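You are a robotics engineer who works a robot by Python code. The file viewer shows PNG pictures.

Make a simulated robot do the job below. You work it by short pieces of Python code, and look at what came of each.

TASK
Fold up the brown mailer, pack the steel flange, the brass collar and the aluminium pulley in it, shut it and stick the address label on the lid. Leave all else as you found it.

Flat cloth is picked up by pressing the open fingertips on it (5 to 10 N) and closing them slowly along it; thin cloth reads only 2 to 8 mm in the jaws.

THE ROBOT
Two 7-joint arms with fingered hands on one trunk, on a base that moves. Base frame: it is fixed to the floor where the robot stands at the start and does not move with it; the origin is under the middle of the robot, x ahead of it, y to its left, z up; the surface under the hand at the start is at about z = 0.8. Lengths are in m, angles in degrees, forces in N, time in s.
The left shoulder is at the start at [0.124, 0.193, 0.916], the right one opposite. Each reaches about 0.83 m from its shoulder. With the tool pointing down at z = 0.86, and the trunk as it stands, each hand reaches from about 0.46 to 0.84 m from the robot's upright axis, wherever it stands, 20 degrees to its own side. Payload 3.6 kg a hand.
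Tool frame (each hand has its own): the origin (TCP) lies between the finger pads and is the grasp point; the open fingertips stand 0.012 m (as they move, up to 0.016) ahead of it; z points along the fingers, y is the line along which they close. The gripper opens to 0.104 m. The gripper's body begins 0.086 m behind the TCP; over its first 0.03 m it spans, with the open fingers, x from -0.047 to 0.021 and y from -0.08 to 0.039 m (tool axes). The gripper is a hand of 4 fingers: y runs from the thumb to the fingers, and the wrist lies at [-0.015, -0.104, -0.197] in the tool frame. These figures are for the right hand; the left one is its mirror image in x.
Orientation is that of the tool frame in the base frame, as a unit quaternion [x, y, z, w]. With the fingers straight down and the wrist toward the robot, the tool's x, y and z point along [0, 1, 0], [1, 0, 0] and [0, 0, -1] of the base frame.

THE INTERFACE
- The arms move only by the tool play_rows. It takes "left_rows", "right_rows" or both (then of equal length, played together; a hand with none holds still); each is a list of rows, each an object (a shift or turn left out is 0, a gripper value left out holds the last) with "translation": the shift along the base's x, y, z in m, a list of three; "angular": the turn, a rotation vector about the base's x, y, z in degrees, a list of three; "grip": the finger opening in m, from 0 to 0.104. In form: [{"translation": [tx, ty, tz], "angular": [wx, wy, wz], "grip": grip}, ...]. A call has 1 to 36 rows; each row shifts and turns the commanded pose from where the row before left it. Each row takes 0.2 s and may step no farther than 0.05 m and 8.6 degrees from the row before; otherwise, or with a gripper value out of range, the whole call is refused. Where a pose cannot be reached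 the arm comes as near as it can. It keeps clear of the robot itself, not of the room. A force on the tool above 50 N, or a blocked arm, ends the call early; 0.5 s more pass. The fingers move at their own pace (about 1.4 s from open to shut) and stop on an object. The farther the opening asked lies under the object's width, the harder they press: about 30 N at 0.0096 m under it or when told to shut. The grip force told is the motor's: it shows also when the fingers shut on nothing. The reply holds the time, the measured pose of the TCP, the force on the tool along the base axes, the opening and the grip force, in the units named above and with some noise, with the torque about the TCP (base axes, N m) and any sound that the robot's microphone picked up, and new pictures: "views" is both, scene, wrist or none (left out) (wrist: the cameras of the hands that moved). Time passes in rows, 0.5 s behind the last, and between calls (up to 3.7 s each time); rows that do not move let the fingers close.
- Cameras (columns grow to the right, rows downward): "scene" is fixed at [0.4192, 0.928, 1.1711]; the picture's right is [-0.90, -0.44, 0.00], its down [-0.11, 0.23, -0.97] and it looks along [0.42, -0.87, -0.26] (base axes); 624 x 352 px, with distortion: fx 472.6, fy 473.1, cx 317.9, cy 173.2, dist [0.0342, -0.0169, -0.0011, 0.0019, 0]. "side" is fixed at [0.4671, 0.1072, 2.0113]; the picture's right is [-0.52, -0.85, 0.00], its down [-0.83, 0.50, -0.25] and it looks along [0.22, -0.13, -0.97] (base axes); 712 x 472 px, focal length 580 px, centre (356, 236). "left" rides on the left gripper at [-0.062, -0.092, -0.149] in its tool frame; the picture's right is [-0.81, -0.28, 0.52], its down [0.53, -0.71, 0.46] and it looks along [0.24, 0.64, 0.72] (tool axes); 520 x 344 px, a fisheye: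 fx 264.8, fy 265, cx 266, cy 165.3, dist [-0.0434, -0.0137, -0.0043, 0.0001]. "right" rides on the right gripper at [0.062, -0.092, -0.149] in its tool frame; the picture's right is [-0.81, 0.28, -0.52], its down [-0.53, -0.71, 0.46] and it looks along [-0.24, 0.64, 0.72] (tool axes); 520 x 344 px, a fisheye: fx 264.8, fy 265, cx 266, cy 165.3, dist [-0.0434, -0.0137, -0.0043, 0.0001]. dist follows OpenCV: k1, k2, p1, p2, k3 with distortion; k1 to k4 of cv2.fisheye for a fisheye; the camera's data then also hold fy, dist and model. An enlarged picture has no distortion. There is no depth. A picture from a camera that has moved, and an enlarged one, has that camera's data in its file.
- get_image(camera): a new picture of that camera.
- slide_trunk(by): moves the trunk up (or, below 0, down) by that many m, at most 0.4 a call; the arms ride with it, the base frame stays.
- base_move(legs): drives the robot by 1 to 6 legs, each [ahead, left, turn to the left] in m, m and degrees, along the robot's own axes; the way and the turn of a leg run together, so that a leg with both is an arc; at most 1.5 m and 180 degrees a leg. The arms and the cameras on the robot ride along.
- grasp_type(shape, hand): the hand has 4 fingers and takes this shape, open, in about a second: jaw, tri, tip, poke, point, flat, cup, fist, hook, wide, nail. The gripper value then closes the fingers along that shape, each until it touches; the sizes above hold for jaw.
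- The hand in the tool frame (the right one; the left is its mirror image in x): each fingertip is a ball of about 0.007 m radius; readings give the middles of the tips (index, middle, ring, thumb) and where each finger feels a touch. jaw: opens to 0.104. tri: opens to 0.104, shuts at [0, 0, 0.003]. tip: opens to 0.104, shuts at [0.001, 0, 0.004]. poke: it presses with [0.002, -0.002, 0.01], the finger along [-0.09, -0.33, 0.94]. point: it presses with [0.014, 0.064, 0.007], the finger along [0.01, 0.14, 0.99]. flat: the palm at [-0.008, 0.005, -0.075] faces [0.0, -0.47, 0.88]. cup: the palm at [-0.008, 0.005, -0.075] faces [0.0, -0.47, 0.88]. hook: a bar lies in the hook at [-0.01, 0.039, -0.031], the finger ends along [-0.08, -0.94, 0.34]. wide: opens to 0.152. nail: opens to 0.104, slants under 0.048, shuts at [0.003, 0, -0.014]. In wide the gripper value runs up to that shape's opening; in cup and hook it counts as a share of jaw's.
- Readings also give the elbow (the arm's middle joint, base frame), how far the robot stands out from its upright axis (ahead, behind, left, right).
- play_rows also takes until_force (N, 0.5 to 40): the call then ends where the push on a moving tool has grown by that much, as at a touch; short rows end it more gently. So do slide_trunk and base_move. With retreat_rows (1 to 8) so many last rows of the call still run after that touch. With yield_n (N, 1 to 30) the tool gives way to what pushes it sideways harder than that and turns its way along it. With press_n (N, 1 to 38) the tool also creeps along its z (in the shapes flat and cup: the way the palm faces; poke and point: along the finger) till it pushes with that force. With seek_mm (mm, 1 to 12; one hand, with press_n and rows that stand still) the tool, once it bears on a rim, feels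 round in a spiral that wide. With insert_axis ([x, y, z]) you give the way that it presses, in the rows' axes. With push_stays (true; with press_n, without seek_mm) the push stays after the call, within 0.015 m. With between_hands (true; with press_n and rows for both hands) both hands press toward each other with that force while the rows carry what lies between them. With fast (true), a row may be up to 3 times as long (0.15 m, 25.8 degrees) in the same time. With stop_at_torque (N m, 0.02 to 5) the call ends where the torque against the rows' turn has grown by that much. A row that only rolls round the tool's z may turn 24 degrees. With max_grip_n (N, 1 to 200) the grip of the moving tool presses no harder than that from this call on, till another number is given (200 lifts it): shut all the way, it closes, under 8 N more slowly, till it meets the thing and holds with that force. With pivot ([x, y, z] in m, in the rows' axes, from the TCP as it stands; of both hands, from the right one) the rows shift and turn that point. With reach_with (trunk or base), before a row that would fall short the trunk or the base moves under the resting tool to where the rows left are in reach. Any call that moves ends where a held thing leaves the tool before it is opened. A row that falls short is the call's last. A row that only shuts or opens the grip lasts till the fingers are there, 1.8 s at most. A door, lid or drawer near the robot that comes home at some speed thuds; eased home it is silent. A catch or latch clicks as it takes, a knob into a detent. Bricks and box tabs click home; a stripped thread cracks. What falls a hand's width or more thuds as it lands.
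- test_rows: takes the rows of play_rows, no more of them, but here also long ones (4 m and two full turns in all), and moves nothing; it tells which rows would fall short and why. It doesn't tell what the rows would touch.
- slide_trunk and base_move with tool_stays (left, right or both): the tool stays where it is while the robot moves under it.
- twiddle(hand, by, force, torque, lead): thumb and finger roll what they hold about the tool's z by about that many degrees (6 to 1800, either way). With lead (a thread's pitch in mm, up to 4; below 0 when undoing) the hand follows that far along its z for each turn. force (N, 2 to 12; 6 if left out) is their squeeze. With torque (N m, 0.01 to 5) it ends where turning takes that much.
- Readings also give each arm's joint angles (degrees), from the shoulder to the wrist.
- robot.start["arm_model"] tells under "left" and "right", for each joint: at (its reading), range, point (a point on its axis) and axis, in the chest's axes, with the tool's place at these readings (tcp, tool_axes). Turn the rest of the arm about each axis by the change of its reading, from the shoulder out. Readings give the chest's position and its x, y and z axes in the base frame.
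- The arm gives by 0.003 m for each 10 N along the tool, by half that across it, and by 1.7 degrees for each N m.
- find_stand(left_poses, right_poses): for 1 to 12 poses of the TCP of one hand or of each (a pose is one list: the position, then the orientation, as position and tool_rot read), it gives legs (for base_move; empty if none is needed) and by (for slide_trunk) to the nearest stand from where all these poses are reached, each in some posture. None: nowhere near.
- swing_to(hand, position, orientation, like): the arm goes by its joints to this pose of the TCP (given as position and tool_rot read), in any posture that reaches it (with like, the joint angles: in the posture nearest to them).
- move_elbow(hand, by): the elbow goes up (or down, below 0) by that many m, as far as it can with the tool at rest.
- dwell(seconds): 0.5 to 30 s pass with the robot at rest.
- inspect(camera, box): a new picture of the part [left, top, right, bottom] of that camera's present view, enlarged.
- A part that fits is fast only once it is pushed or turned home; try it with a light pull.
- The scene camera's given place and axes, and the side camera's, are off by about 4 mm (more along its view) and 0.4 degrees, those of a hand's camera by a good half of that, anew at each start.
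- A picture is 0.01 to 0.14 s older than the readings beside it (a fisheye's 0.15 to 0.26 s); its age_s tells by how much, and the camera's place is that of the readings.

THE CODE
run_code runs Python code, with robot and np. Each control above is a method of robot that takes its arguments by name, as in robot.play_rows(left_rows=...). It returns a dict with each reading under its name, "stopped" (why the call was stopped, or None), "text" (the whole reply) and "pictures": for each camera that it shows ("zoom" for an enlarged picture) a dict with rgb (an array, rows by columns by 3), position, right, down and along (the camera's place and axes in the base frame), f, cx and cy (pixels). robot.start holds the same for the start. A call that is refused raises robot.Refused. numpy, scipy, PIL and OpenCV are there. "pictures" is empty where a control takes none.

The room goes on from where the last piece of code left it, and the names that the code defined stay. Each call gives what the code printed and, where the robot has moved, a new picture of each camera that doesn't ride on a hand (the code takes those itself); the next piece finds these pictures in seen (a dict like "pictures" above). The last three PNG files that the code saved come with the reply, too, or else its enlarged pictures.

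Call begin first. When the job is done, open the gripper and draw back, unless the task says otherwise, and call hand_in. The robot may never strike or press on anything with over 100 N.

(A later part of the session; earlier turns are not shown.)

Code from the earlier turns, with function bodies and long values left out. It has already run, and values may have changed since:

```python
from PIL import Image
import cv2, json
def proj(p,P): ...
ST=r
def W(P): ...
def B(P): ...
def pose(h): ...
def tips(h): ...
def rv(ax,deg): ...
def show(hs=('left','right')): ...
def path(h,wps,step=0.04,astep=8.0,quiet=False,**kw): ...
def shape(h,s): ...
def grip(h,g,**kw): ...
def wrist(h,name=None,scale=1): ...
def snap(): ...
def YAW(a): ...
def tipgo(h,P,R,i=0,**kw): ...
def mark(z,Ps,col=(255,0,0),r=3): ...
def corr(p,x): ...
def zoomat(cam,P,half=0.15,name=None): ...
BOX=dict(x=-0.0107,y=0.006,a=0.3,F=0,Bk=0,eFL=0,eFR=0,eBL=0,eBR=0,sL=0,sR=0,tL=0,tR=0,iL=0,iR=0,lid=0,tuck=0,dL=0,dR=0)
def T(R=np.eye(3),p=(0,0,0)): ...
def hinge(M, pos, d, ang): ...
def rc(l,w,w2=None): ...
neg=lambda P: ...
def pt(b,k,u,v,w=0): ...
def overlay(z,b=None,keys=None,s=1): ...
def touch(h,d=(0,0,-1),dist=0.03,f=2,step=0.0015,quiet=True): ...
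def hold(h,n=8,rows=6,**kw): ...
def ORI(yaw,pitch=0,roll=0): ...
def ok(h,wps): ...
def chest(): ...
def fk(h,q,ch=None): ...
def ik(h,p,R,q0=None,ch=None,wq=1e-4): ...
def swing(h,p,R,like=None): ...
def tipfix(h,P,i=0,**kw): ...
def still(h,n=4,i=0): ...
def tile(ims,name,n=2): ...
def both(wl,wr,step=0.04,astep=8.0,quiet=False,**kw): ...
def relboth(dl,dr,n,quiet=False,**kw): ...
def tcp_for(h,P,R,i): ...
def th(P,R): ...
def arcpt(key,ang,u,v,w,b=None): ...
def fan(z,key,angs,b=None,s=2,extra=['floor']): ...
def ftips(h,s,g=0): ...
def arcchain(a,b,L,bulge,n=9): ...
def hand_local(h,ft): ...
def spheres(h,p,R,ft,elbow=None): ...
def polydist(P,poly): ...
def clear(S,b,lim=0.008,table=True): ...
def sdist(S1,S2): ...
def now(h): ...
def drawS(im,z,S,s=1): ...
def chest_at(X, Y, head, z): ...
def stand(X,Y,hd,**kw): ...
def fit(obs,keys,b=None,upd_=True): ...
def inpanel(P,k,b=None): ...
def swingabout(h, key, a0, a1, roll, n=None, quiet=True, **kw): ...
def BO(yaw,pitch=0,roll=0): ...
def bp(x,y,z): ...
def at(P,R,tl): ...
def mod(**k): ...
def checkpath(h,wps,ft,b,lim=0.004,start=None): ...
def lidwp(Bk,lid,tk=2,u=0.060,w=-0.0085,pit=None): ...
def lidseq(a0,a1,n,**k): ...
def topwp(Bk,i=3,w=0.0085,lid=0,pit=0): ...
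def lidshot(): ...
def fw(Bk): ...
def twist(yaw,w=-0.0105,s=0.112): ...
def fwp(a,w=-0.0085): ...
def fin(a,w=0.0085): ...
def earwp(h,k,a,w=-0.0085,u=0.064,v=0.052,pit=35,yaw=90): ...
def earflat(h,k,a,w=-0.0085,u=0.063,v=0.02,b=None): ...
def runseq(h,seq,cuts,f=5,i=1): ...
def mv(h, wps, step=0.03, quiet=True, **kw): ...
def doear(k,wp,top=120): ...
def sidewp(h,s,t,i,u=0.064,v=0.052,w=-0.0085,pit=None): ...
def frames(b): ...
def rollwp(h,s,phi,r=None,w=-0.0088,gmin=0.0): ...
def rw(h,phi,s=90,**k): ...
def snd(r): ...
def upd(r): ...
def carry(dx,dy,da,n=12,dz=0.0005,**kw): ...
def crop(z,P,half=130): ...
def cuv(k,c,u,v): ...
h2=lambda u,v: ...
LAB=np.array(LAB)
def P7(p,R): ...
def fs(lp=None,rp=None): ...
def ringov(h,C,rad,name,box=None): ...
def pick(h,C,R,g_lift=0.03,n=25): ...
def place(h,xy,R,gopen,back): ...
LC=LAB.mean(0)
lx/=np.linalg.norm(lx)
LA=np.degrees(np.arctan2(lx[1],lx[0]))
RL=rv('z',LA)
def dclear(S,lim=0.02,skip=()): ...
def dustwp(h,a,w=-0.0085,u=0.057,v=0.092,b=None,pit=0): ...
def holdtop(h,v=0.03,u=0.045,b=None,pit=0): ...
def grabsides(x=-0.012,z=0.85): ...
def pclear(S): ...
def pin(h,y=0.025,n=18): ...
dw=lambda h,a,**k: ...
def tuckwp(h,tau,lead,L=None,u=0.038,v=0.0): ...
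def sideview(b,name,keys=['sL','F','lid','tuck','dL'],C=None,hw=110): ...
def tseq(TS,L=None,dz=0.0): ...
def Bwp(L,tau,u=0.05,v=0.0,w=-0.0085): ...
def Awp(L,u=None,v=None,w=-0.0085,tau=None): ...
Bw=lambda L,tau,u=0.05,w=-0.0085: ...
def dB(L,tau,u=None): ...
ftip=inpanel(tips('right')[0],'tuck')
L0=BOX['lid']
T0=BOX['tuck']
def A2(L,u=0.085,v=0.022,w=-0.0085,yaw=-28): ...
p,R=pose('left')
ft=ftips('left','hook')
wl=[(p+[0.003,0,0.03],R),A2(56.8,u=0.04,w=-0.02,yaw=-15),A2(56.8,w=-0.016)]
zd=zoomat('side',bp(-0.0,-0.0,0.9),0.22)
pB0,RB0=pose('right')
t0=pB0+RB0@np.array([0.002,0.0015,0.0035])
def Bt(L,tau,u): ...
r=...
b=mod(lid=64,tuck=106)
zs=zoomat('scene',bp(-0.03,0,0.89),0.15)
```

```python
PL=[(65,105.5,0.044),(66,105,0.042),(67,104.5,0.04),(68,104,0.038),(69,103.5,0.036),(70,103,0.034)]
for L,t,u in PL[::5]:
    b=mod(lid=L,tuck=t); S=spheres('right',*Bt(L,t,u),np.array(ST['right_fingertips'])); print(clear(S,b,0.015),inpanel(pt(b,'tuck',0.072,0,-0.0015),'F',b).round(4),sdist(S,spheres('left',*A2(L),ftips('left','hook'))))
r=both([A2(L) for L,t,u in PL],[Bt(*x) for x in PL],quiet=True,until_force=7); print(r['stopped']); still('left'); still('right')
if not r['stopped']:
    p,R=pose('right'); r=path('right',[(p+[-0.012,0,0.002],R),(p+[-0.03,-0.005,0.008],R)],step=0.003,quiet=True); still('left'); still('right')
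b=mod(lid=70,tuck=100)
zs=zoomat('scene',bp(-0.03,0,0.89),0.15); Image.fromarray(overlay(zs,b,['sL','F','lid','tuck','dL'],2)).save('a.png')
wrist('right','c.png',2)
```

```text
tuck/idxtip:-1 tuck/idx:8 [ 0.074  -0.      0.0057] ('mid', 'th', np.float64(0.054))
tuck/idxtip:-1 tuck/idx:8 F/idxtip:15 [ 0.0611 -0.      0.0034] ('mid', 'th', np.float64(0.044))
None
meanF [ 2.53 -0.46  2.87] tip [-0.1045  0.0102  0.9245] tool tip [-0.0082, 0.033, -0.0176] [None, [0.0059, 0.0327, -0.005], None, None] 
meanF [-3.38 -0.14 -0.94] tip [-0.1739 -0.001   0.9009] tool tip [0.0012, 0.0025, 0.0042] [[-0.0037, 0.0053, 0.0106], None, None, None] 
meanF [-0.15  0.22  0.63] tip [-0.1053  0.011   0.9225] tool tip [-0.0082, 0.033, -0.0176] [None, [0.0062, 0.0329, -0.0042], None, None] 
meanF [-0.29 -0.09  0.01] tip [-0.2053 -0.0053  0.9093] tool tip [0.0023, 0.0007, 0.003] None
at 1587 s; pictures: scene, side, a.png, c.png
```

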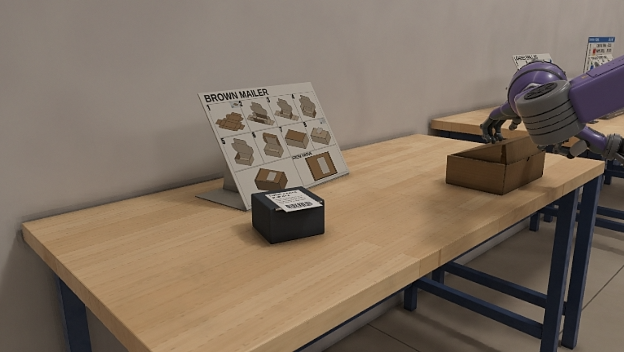

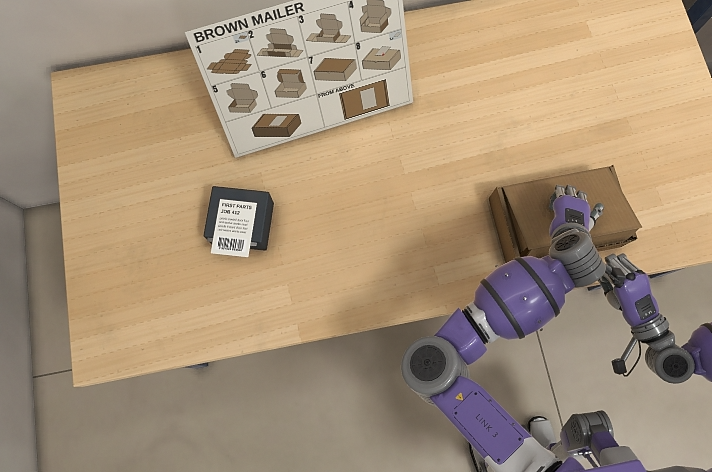

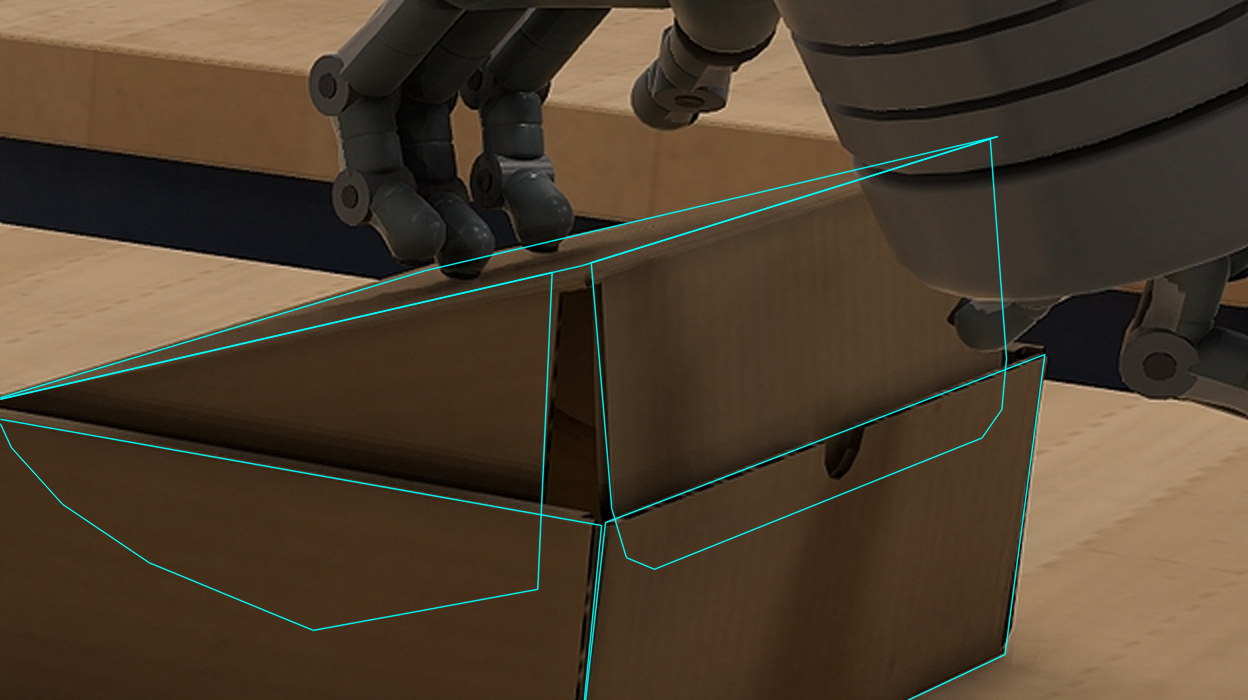

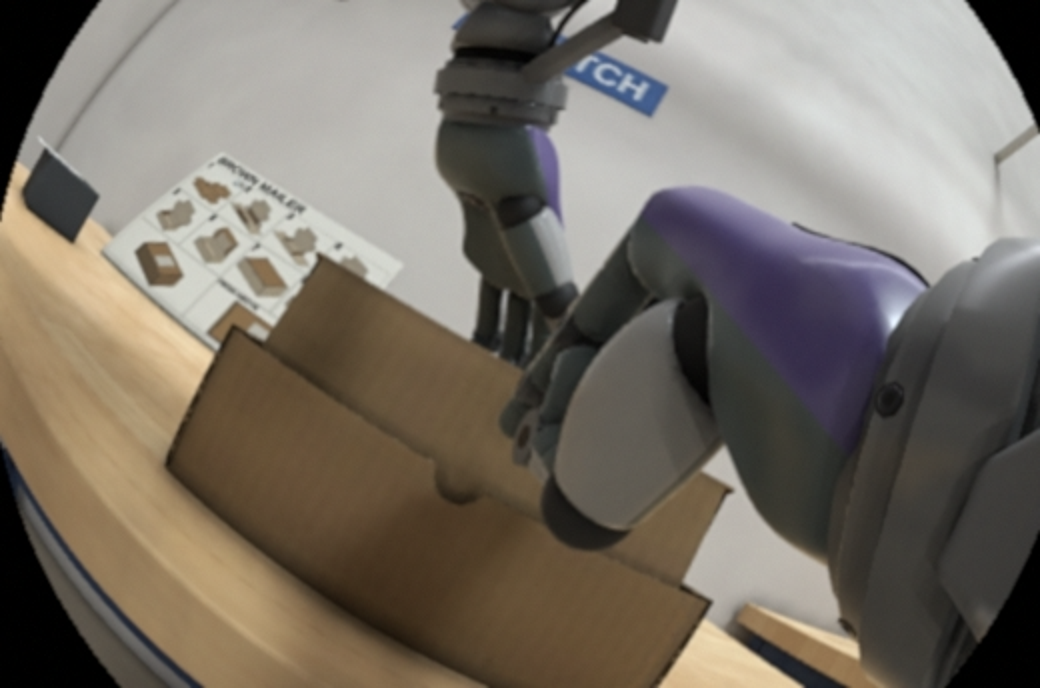

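```python
p,R=pose('right'); wr=[(p+[-0.02,-0.06,0.01],R),(np.array([-0.235,-0.19,0.93]),BO(35,50))]
if ok('right',wr): mv('right',wr)
seq=[A2(L,u=np.interp(L,[70,80],[0.09,0.115]),v=0.012) for L in (72,74,76,78,80,82,84,86,87.5,88.5,89.5)]
res=runseq('left',seq,[3,6,8,10],f=8,i=1)
b=mod(lid=90.5,tuck=90)
zs=zoomat('scene',bp(-0.0,0,0.86),0.17); Image.fromarray(overlay(zs,b,['sL','F','lid'],2)).save('a.png')
wrist('right','c.png',2)
```

```text
every row is in reach
meanF [ 0.5  -0.51  1.39] tip [-0.1171  0.0163  0.9144] tool tip [0.0112, 0.036, -0.0114] [None, [0.0067, 0.0317, -0.003], None, None] 
meanF [ 0.59 -0.05  0.67] tip [-0.1304  0.011   0.9031] tool tip [0.0101, 0.0361, -0.0094] [None, [0.0051, 0.0322, -0.0032], None, None] 
meanF [0.4  0.12 1.12] tip [-0.1312  0.0154  0.8975] tool tip [0.0101, 0.037, -0.0108] [None, [0.0058, 0.0336, -0.0045], None, None] 
meanF [0.23 0.33 0.58] tip [-0.1333  0.0134  0.8913] tool tip [0.0099, 0.0376, -0.0101] [None, [0.0067, 0.0326, -0.003], None, None] 
meanF [0.01 0.68 1.  ] tip [-0.132   0.0127  0.8899] tool tip [0.0092, 0.037, -0.0104] [None, [0.0066, 0.0328, -0.0027], None, None]
at 1599 s; pictures: scene, side, a.png, c.png
```

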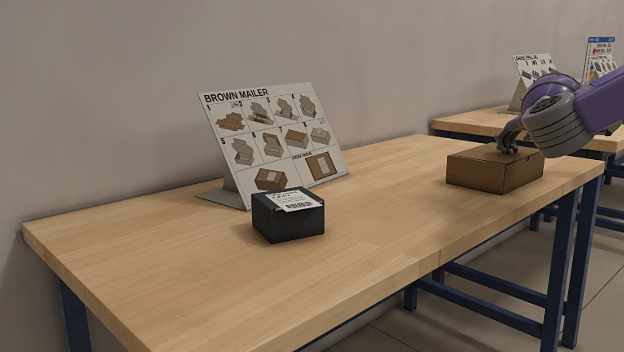

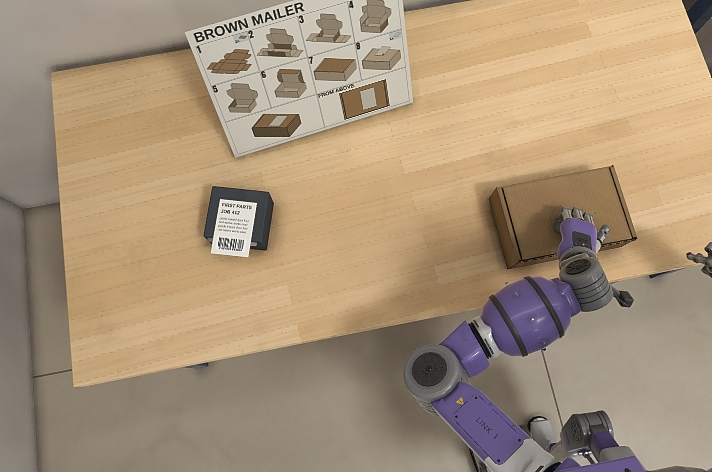

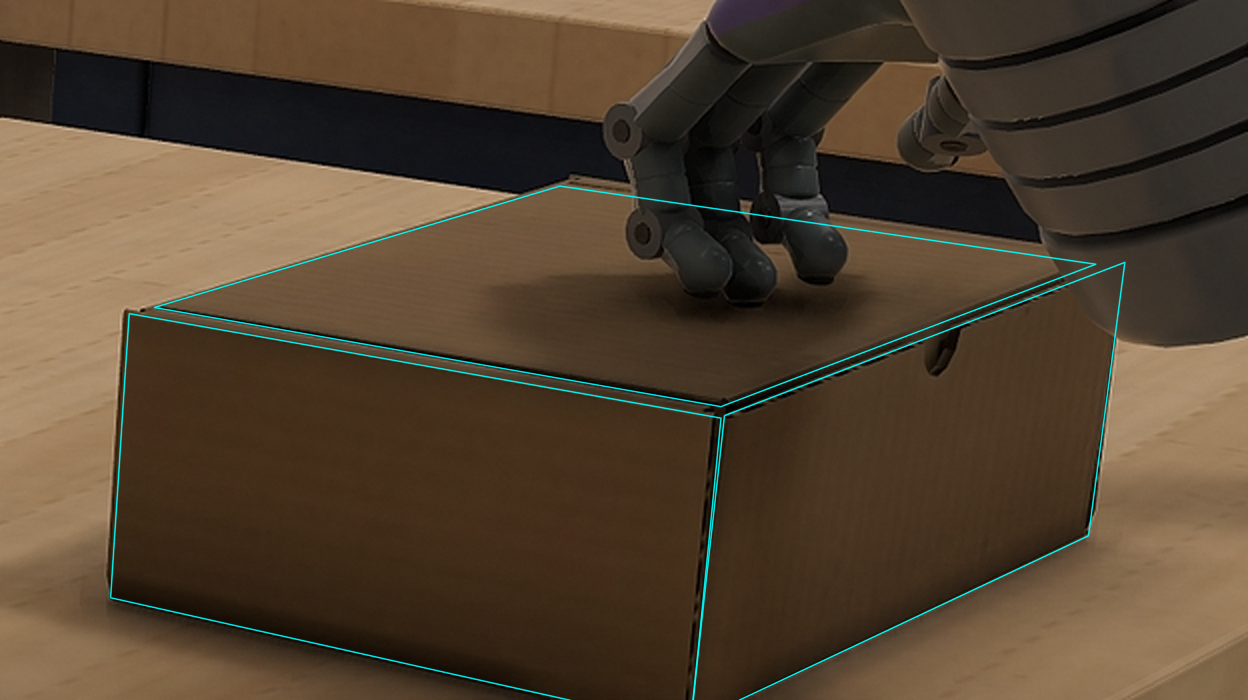

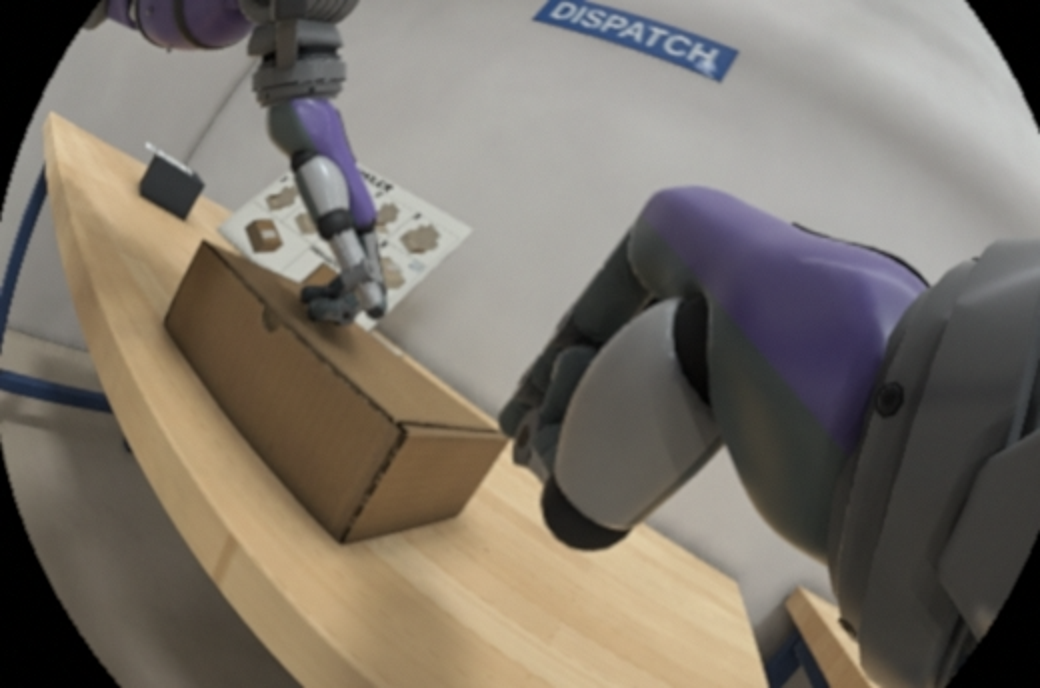

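```python
touch('left',[0,0,-1],0.0015,5,step=0.0005); still('left',i=1)
p,R=pose('left'); path('left',[(p+[0,0,0.006],R)],step=0.001,quiet=True); still('left',i=1)
mv('left',[(p+[0,0,0.06],R),(np.array([-0.21,0.22,0.97]),BO(-30,10))])
upd(robot.dwell(seconds=5))
b=mod(lid=90.5,tuck=90)
zs=zoomat('scene',bp(-0.0,0,0.86),0.17); Image.fromarray(overlay(zs,b,['sL','F','lid'],2)).save('a.png')
zd=zoomat('side',bp(-0.0,-0.0,0.87),0.2); Image.fromarray(cv2.resize(zd['rgb'],None,fx=2,fy=2,interpolation=cv2.INTER_CUBIC)).save('b.png')
p=wrist('right'); c=proj(p,B(bp(-0.05,-0.05,0.86)))[0]; z=robot.inspect(camera='right',box=[int(c[0]-90),int(c[1]-90),int(c[0]+90),int(c[1]+90)])['pictures']['zoom']; Image.fromarray(cv2.resize(z['rgb'],None,fx=2,fy=2,interpolation=cv2.INTER_CUBIC)).save('c.png')
```

```text
meanF [-0.24 -0.1   1.02] tip [-0.131   0.0128  0.8869] tool tip [0.0092, 0.037, -0.0104] [None, [0.0087, 0.0328, -0.0027], None, None] 
meanF [-0.23 -0.1   0.18] tip [-0.1319  0.0152  0.8945] tool tip [0.0102, 0.0363, -0.0109] None
at 1611 s; pictures: scene, side, a.png, b.png, c.png
```

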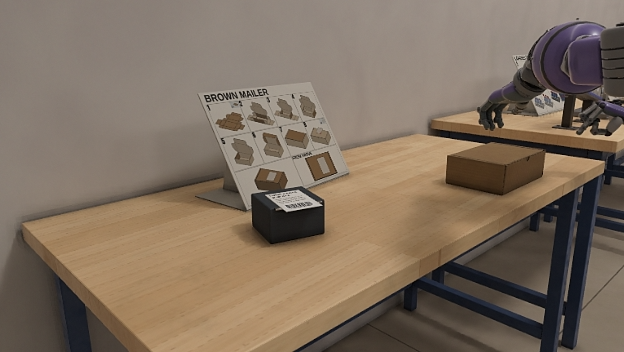

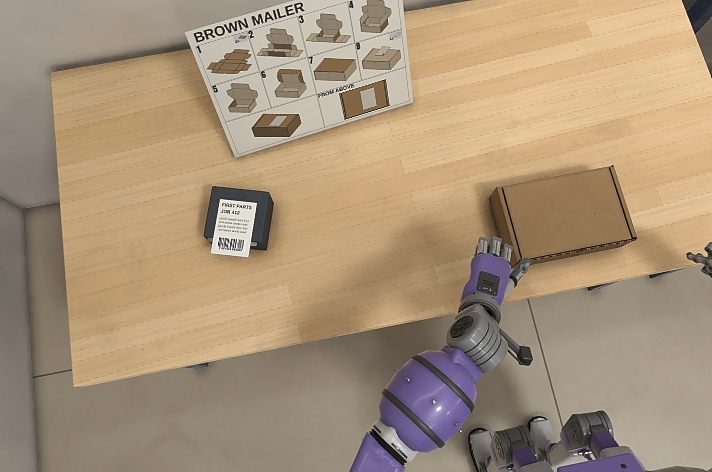

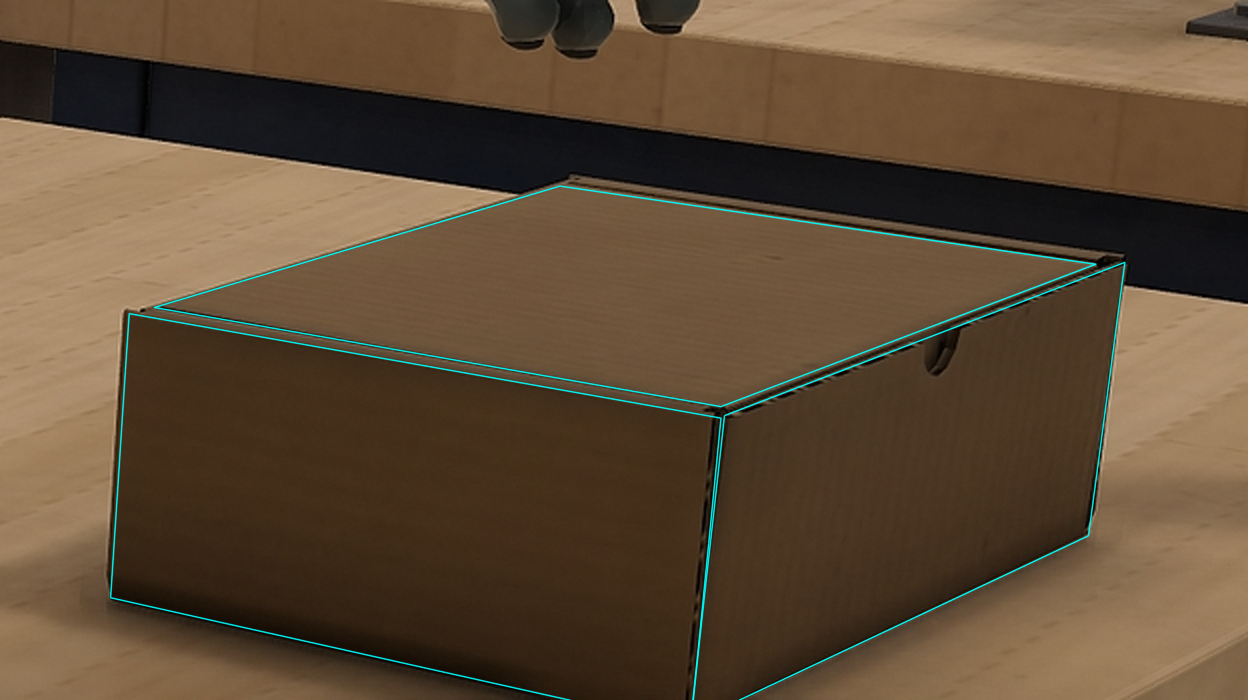

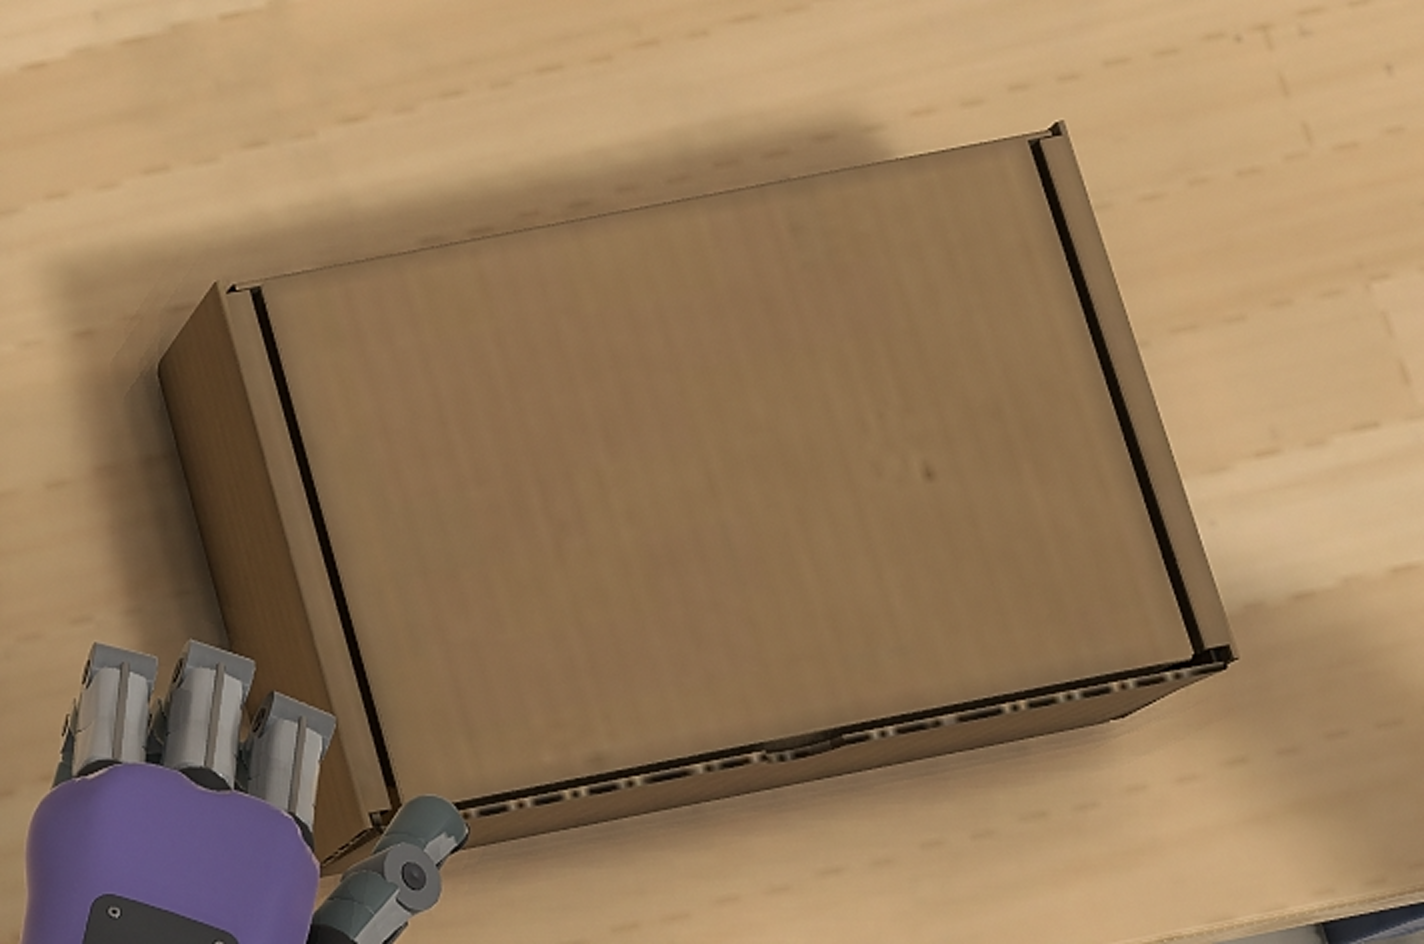

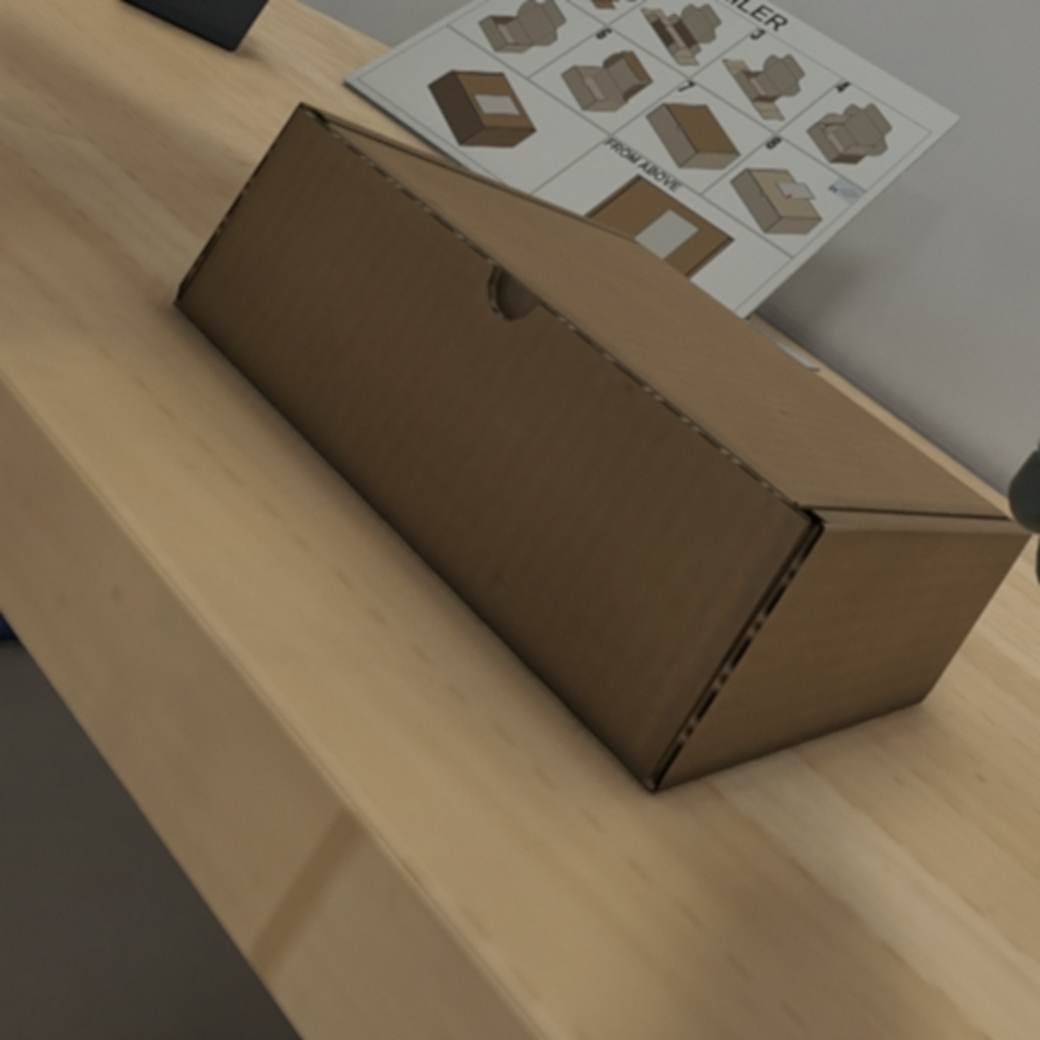

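```python
BOX.update(lid=91,tuck=90,dL=92,dR=91)
obs=[(zd,2,219,282,'sL',0.079,-0.0805),(zd,2,1063,122,'sR',0.079,0.0805),(zd,2,1237,657,'sR',0.079,-0.0805),(zd,2,160,367,'sL',0,-0.0805),(zd,2,262,288,'lid',0,0.1135),(zd,2,1030,142,'lid',0,-0.1135),(zd,2,1193,659,'lid',0.156,-0.1135)]
fit(obs,['x','y','a'])
zk=robot.inspect(camera='side',box=[325,68,405,124])['pictures']['zoom']; Image.fromarray(cv2.resize(zk['rgb'],None,fx=2,fy=2,interpolation=cv2.INTER_CUBIC)).save('a.png')
zk2=robot.inspect(camera='side',box=[240,100,320,150])['pictures']['zoom']; Image.fromarray(cv2.resize(zk2['rgb'],None,fx=2,fy=2,interpolation=cv2.INTER_CUBIC)).save('b.png')
zL2=zoomat('scene',np.array([-0.03,0.68,0.87]),0.08); Image.fromarray(cv2.resize(zL2['rgb'],None,fx=2,fy=2,interpolation=cv2.INTER_CUBIC)).save('c.png')
```

```text
{'x': -0.0982, 'y': 0.004, 'a': 0.4466} [ 0.8  0.5  0.   0.9  0.6  1.9 -0.1  1.1 -1.8 -2.  -0.4 -2.1  0.8 -0.4]
at 1611 s; pictures: a.png, b.png, c.png
```

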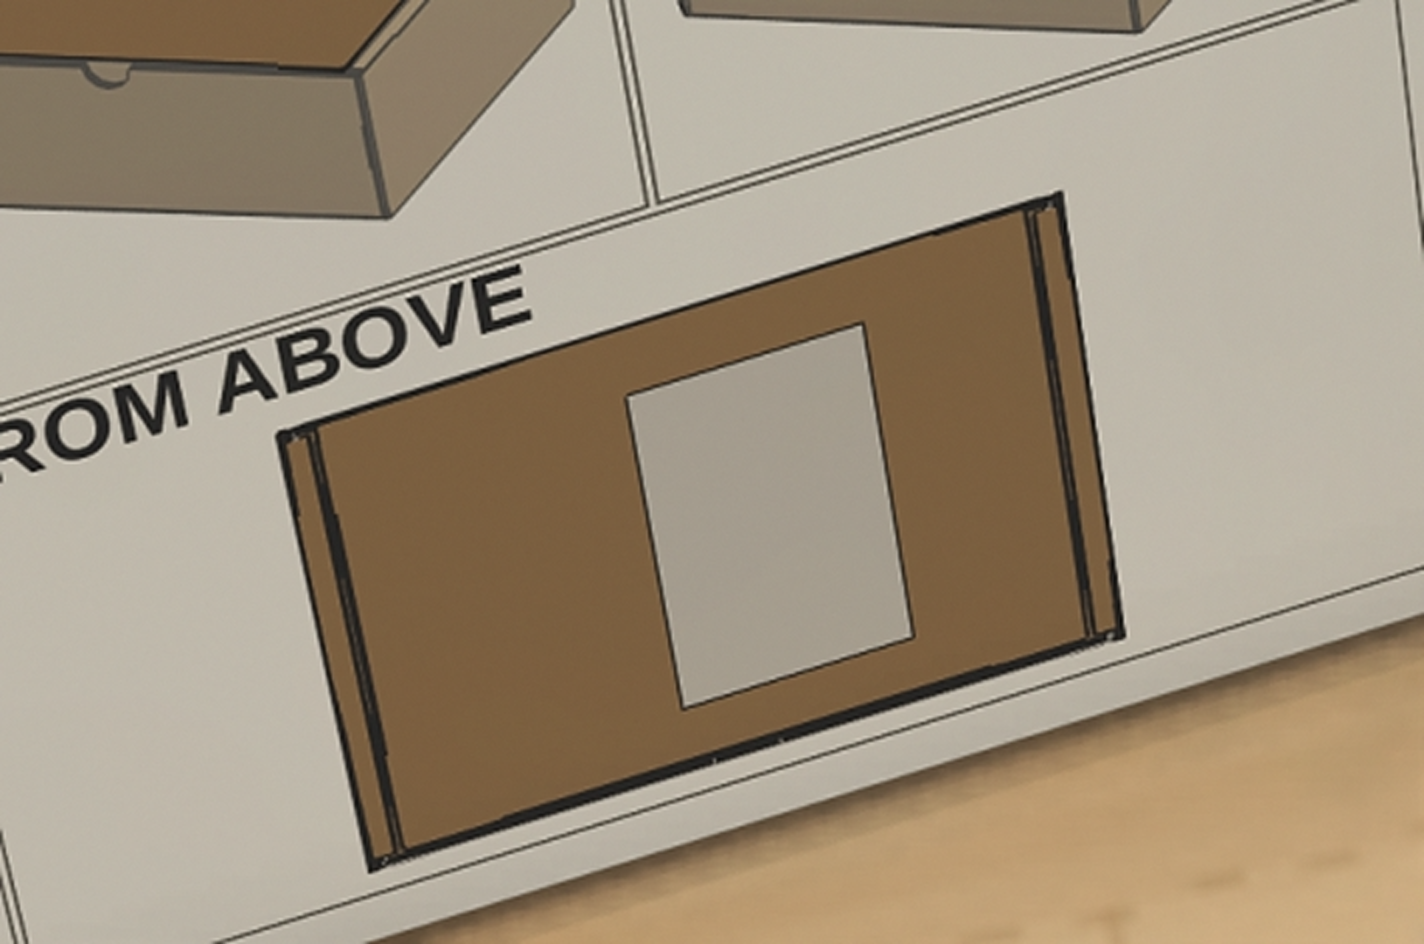

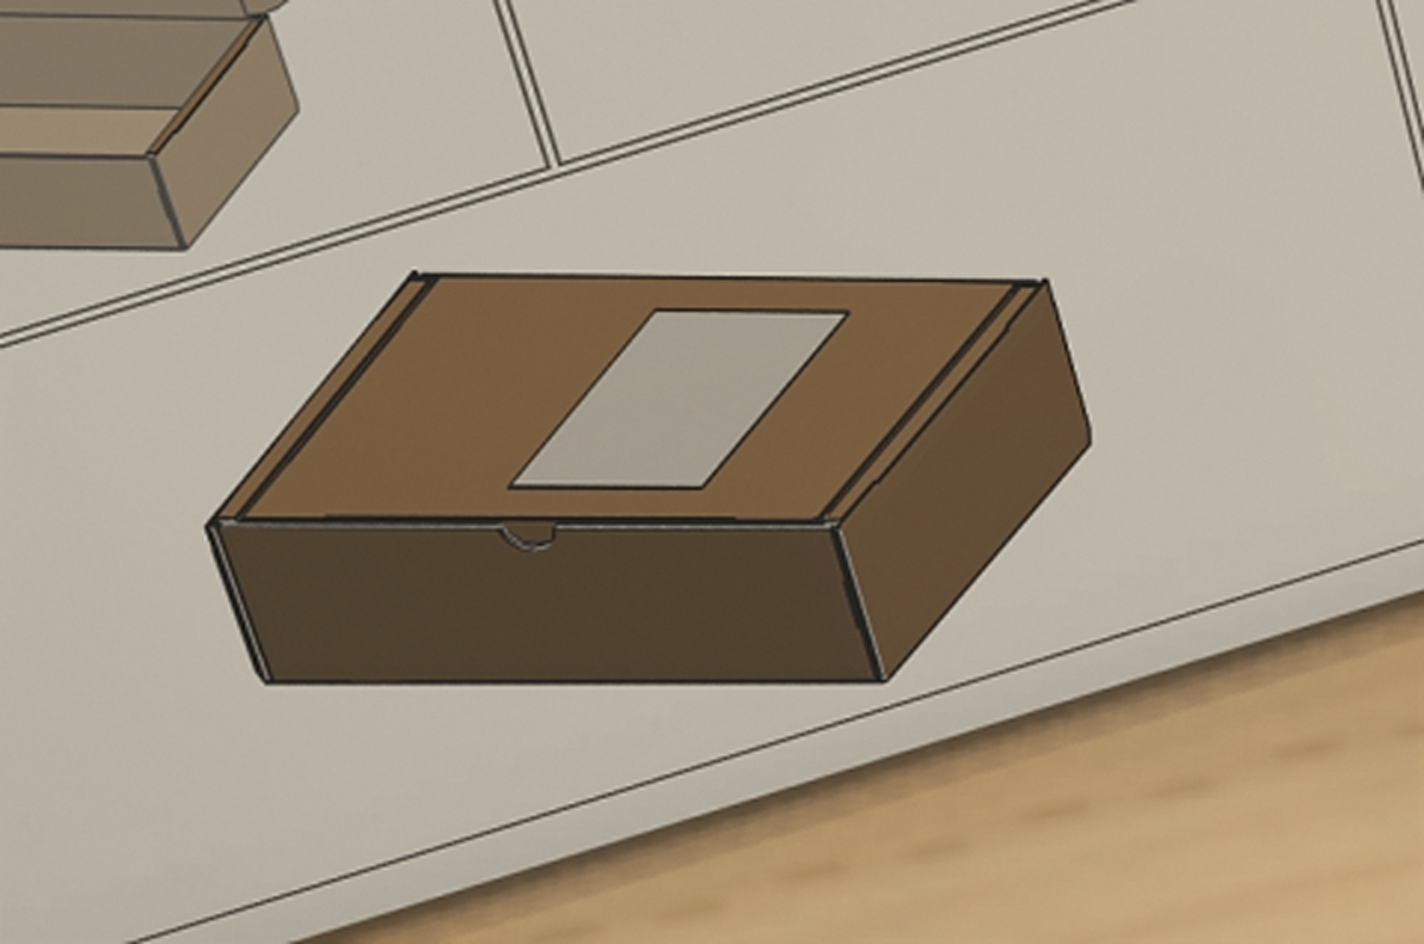

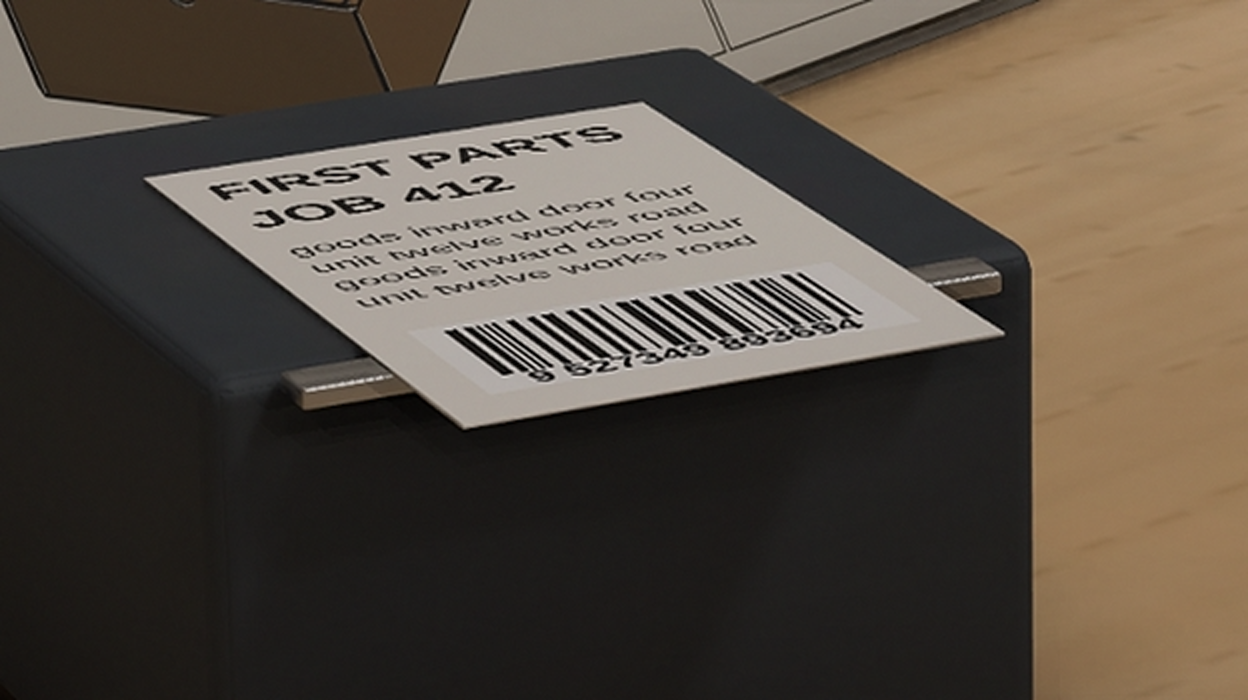

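```python
Hm=cv2.getPerspectiveTransform(np.float32([(279,435),(1061,194),(1122,635),(372,870)]),np.float32([(80.5,125),(80.5,-125),(-80.5,-125),(-80.5,125)]))
q_=cv2.perspectiveTransform(np.float32([[(627,396),(863,323),(913,637),(683,709)]]),Hm)[0]; print(q_.round(1),q_.mean(0))
def PU(yaw,tilt=0): return rv('z',yaw)@rv('y',tilt)@np.array([[0,0,1],[-1,0,0],[0,-1,0.]])  # palm up, z forward, tilt>0: z points down
print(PU(0),np.linalg.det(PU(0)))
shape('left','tri'); grip('left',0.03)
stand(-0.72,0.60,0); show()
PG=LC+RL@np.array([-0.0455,0,0]); Rg=PU(LA,0); pg=PG-Rg@np.array([0,-0.0005,0.0035]); print(pg)
rng=np.random.default_rng(0); sols=[]
for i in range(25):
    q0=np.array(ST['left_joint angles'])+rng.normal(0,1,7)*[15,15,20,15,90,60,120]
    q,e1,e2=ik('left',pg,Rg,q0,wq=1e-5)
    if e1<0.001 and e2<0.5: sols.append(q); print(q.round(),fk('left',q)[2][3].round(2))
```

```text
[[ 57.5  18. ]
 [ 57.6 -58. ]
 [-57.5 -58.1]
 [-57.6  18.2]] [ -0.006  -19.9683]
[[ 0.  0.  1.]
 [-1.  0.  0.]
 [ 0. -1.  0.]] 1.0
left tri [[-0.0078, 0.0547, 0.0038], [0.0089, 0.059, 0.0037], [0.0253, -0.0059, -0.0512], [-0.0072, -0.0551, 0.0032]]
left w 0.0287 gf 0.0 [[-0.009, 0.0217, 0.0042], [0.0096, 0.0206, 0.0034], [0.0253, -0.0072, -0.0543], [0.0005, -0.0212, 0.0028]]
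stand [-0.7222  0.5906] -0.2 None
t 1619.6 stopped None
  left tri p [-0.2808  0.789   0.9705] y [ 0.85 -0.49  0.17] z [ 0.15 -0.09 -0.98] F [ 0.8  0.3 -0.2] w 0.0293 gf 0.1 q [69.2, 79.1, -52.9, 134.8, 55.2, -47.5, 32.9]
  right poke p [-0.3073  0.3813  0.9295] y [0.53 0.37 0.77] z [ 0.63  0.44 -0.64] F [ 0.   0.5 -0.1] w 0.0 gf 0.1 q [73.5, 86.7, -98.9, 125.3, -99.6, -37.4, 158.7]
[-0.0503  0.6842  0.875 ]
[ 46.  -2.  -8.  88.   9. -56. 170.] [-0.52  0.77  0.92]
[  97.   34. -105.   88.   13.  -38.  -97.] [-0.4   0.93  1.11]
[  78.   34.  -75.   88.   17.  -42. -123.] [-0.44  0.93  1.04]
[ 46.  -2.  -8.  88.   9. -56. 170.] [-0.52  0.77  0.92]
[ 46.  -2.  -8.  88.   9. -56. 170.] [-0.52  0.77  0.92]
[  72.   33.  -66.   88.   17.  -44. -130.] [-0.45  0.93  1.02]
[  69.   32.  -62.   88.   17.  -45. -134.] [-0.45  0.92  1.01]
[  62.   28.  -51.   88.   17.  -47. -144.] [-0.47  0.91  0.98]
[  70.   32.  -63.   88. -162.   44.   46.] [-0.45  0.92  1.01]
[  94.   35. -101.   88.   14.  -38. -100.] [-0.41  0.94  1.1 ]
[ 46.  -2.  -7.  88.   9. -56. 170.] [-0.52  0.77  0.92]
[ 45.  -4.  -6.  88.   9. -56. 168.] [-0.52  0.76  0.92]
[ 46.  -2.  -8.  88.   9. -56. 170.] [-0.52  0.77  0.92]
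[  73.   33.  -69.   88.   17.  -43. -128.] [-0.45  0.93  1.02]
[ 107.   31. -121.   88.   10.  -36.  -80.] [-0.38  0.92  1.15]
[ 46.  -2.  -8.  88.   9. -56. 170.] [-0.52  0.77  0.92]
[  71.   32.  -65.   88.   17.  -44. -132.] [-0.45  0.93  1.01]
[  85.   35.  -87.   88.   16.  -40. -113.] [-0.42  0.94  1.07]
[ 45.  -6.  -2.  88.   8. -56. 164.] [-0.53  0.75  0.92]
[  73.   33.  -69.   88.   17.  -43. -128.] [-0.45  0.93  1.02]
at 1620 s; pictures: scene, side
```

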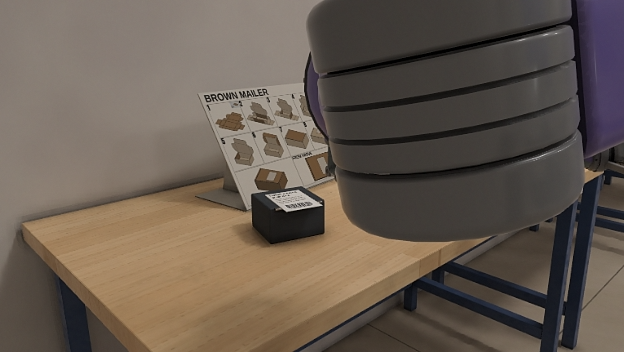

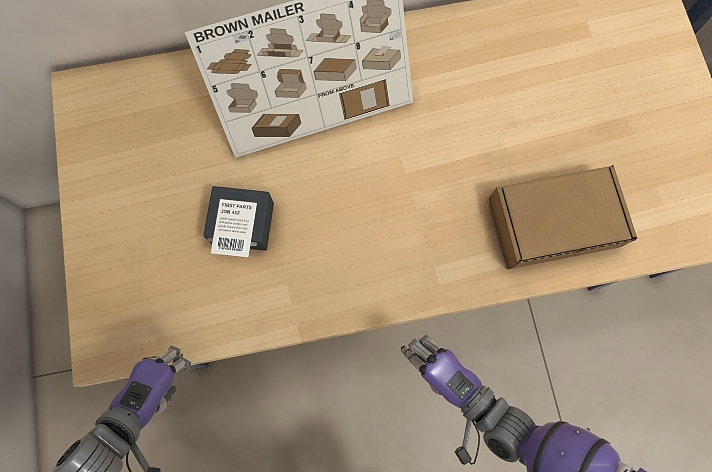

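```python
pre=pg-0.09*lx+[0,0,0.09]
q0=np.array(ST['left_joint angles']); q1,e1,e2=ik('left',pre,Rg,[75,50,-70,115,20,-45,-120]); print(q1.round(),e1,e2)
ft=np.array(ST['left_fingertips']); wl=[]
for t in np.linspace(0,1,13)[1:]:
    q=q0+(q1-q0)*t; p,R,pts,_=fk('left',q); wl.append((p,R)); S=spheres('left',p,R,ft,pts[3]); print(p.round(3),dclear(S,0.07),sdist(S,now('right')))
wl[-1]=(pre,Rg)
if ok('left',wl):
    path('left',wl,step=0.02,astep=8)
    wrist('left','a.png',2)
```

```text
[  78.   50.  -71.  119.   21.  -59. -120.] 3.436838920052515e-07 0.00019334169012408638
[-0.269  0.793  0.961]  ('idx', 'idxtip', np.float64(0.373))
[-0.256  0.797  0.954]  ('idx', 'idxtip', np.float64(0.367))
[-0.242  0.799  0.95 ]  ('palm', 'idx', np.float64(0.358))
[-0.228  0.8    0.947]  ('palm', 'idx', np.float64(0.35))
[-0.213  0.798  0.946]  ('palm', 'idxtip', np.float64(0.344))
[-0.198  0.793  0.947]  ('mid', 'idxtip', np.float64(0.336))
[-0.184  0.786  0.949]  ('ring', 'idxtip', np.float64(0.328))
[-0.171  0.776  0.953]  ('ring', 'idxtip', np.float64(0.321))
[-0.16   0.763  0.956]  ('ring', 'idxtip', np.float64(0.316))
[-0.15   0.747  0.96 ]  ('palm', 'idxtip', np.float64(0.313))
[-0.142  0.73   0.963]  ('palm', 'idxtip', np.float64(0.312))
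[-0.136  0.711  0.965]  ('palm', 'idxtip', np.float64(0.311))
every row is in reach
t 1624.9 stopped None
  left tri p [-0.1359  0.7106  0.9649] y [-0.  0. -1.] z [ 0.96 -0.29 -0.  ] F [ 0.4 -0.2  0.5] w 0.0293 gf 0.0 q [92.8, 51.5, -89.2, 119.0, 19.6, -55.6, -108.2]
  >> left joints allow a turn about the tool's z of: [130.0, -320.0]
at 1625 s; pictures: scene, side, a.png
```

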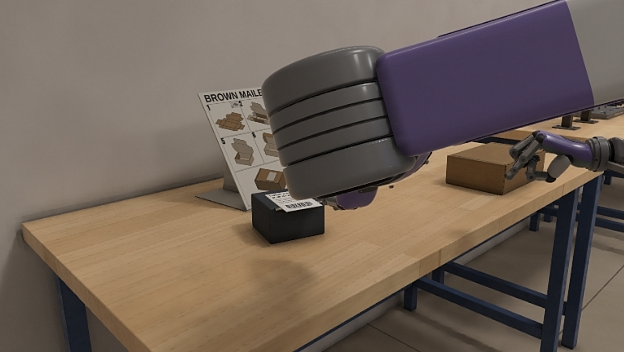

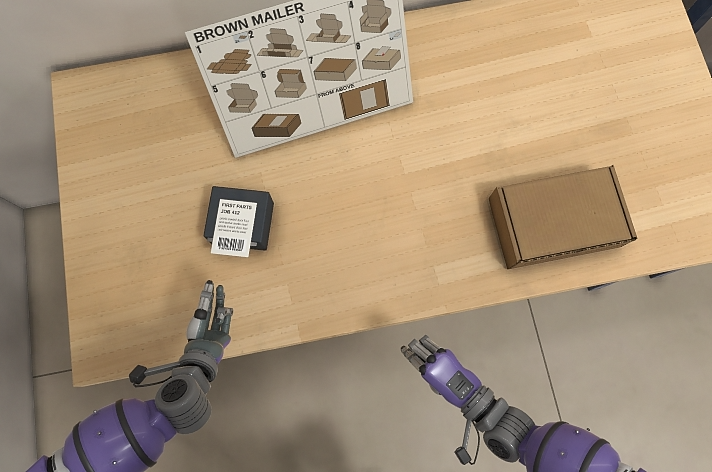

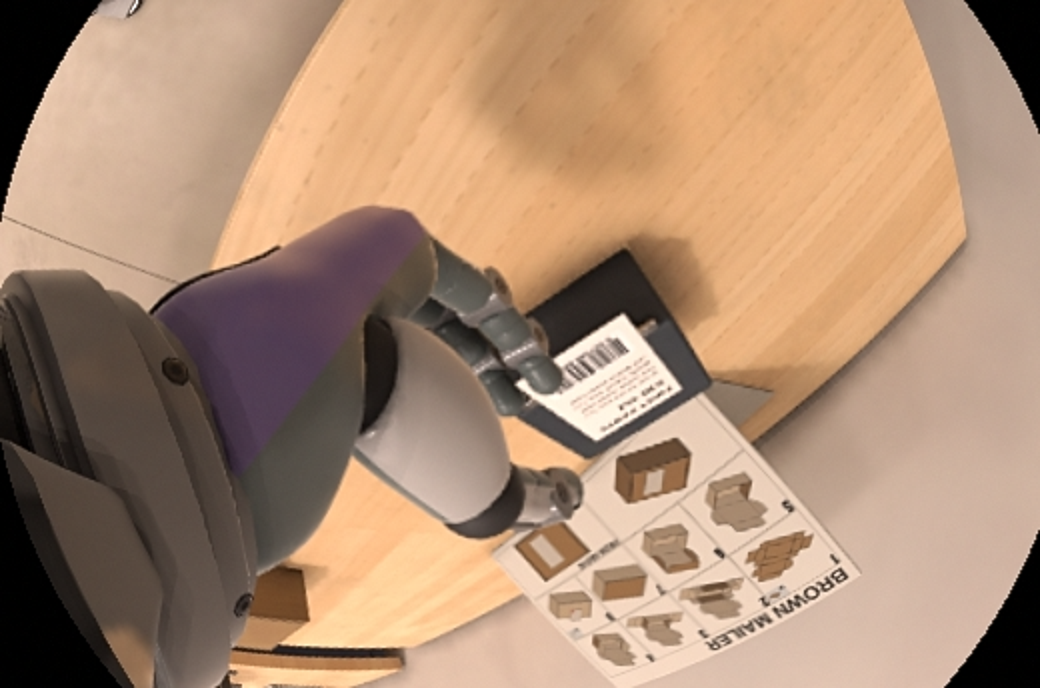

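```python
S=spheres('left',pg,Rg,ft,fk('left',ik('left',pg,Rg)[0])[2][3]); print(dclear(S,0.03))
def labov(z,P4,name,s=2,extra=None):
    im=np.ascontiguousarray(cv2.resize(z['rgb'],None,fx=s,fy=s,interpolation=cv2.INTER_CUBIC)); P=np.vstack([P4,P4[:1]])
    uv=(proj(z,[B(p) for p in P])+0.5)*s-0.5; cv2.polylines(im,[np.round(uv*8).astype(np.int32)],False,(0,255,255),1,cv2.LINE_AA,3)
    for t in (extra if extra is not None else []):
        uv=(proj(z,B(t))[0]+0.5)*s-0.5; cv2.circle(im,(int(uv[0]),int(uv[1])),3,(255,0,0),-1)
    Image.fromarray(im).save(name)
def wzoom(h,C,hw=80):
    p=wrist(h); c=proj(p,B(C))[0]; c=np.clip(c,[hw,hw],[520-hw,344-hw]); return robot.inspect(camera=h,box=[int(c[0]-hw),int(c[1]-hw),int(c[0]+hw),int(c[1]+hw)])['pictures']['zoom']
r=mv('left',[(pg-0.04*lx,Rg)],step=0.02,until_force=3)
zl0=wzoom('left',LC-0.03*lx,90); labov(zl0,LAB,'a.png',extra=tips('left'))
zL=zoomat('side',PG,0.12); labov(zL,LAB,'b.png',extra=tips('left'))
print(((tips('left')-LC)@RL).round(4))
```

```text
block/idxtip:13 block/midtip:14 label/idxtip:15 label/thtip:15 label/midtip:15 bar/idxtip:16 bar/midtip:16 label/idx:19 bar/thtip:19 label/th:20 table/mid:21 label/mid:23 block/mid:23 block/idx:24 table/ring:24 block/thtip:24 bar/idx:25 label/ring:25 bar/mid:28 bar/th:30
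[[-0.0854  0.0095 -0.0227]
 [-0.0857 -0.0083 -0.0232]
 [-0.1437 -0.0249  0.0064]
 [-0.0863  0.0005  0.0221]]
at 1629 s; pictures: scene, side, a.png, b.png
```

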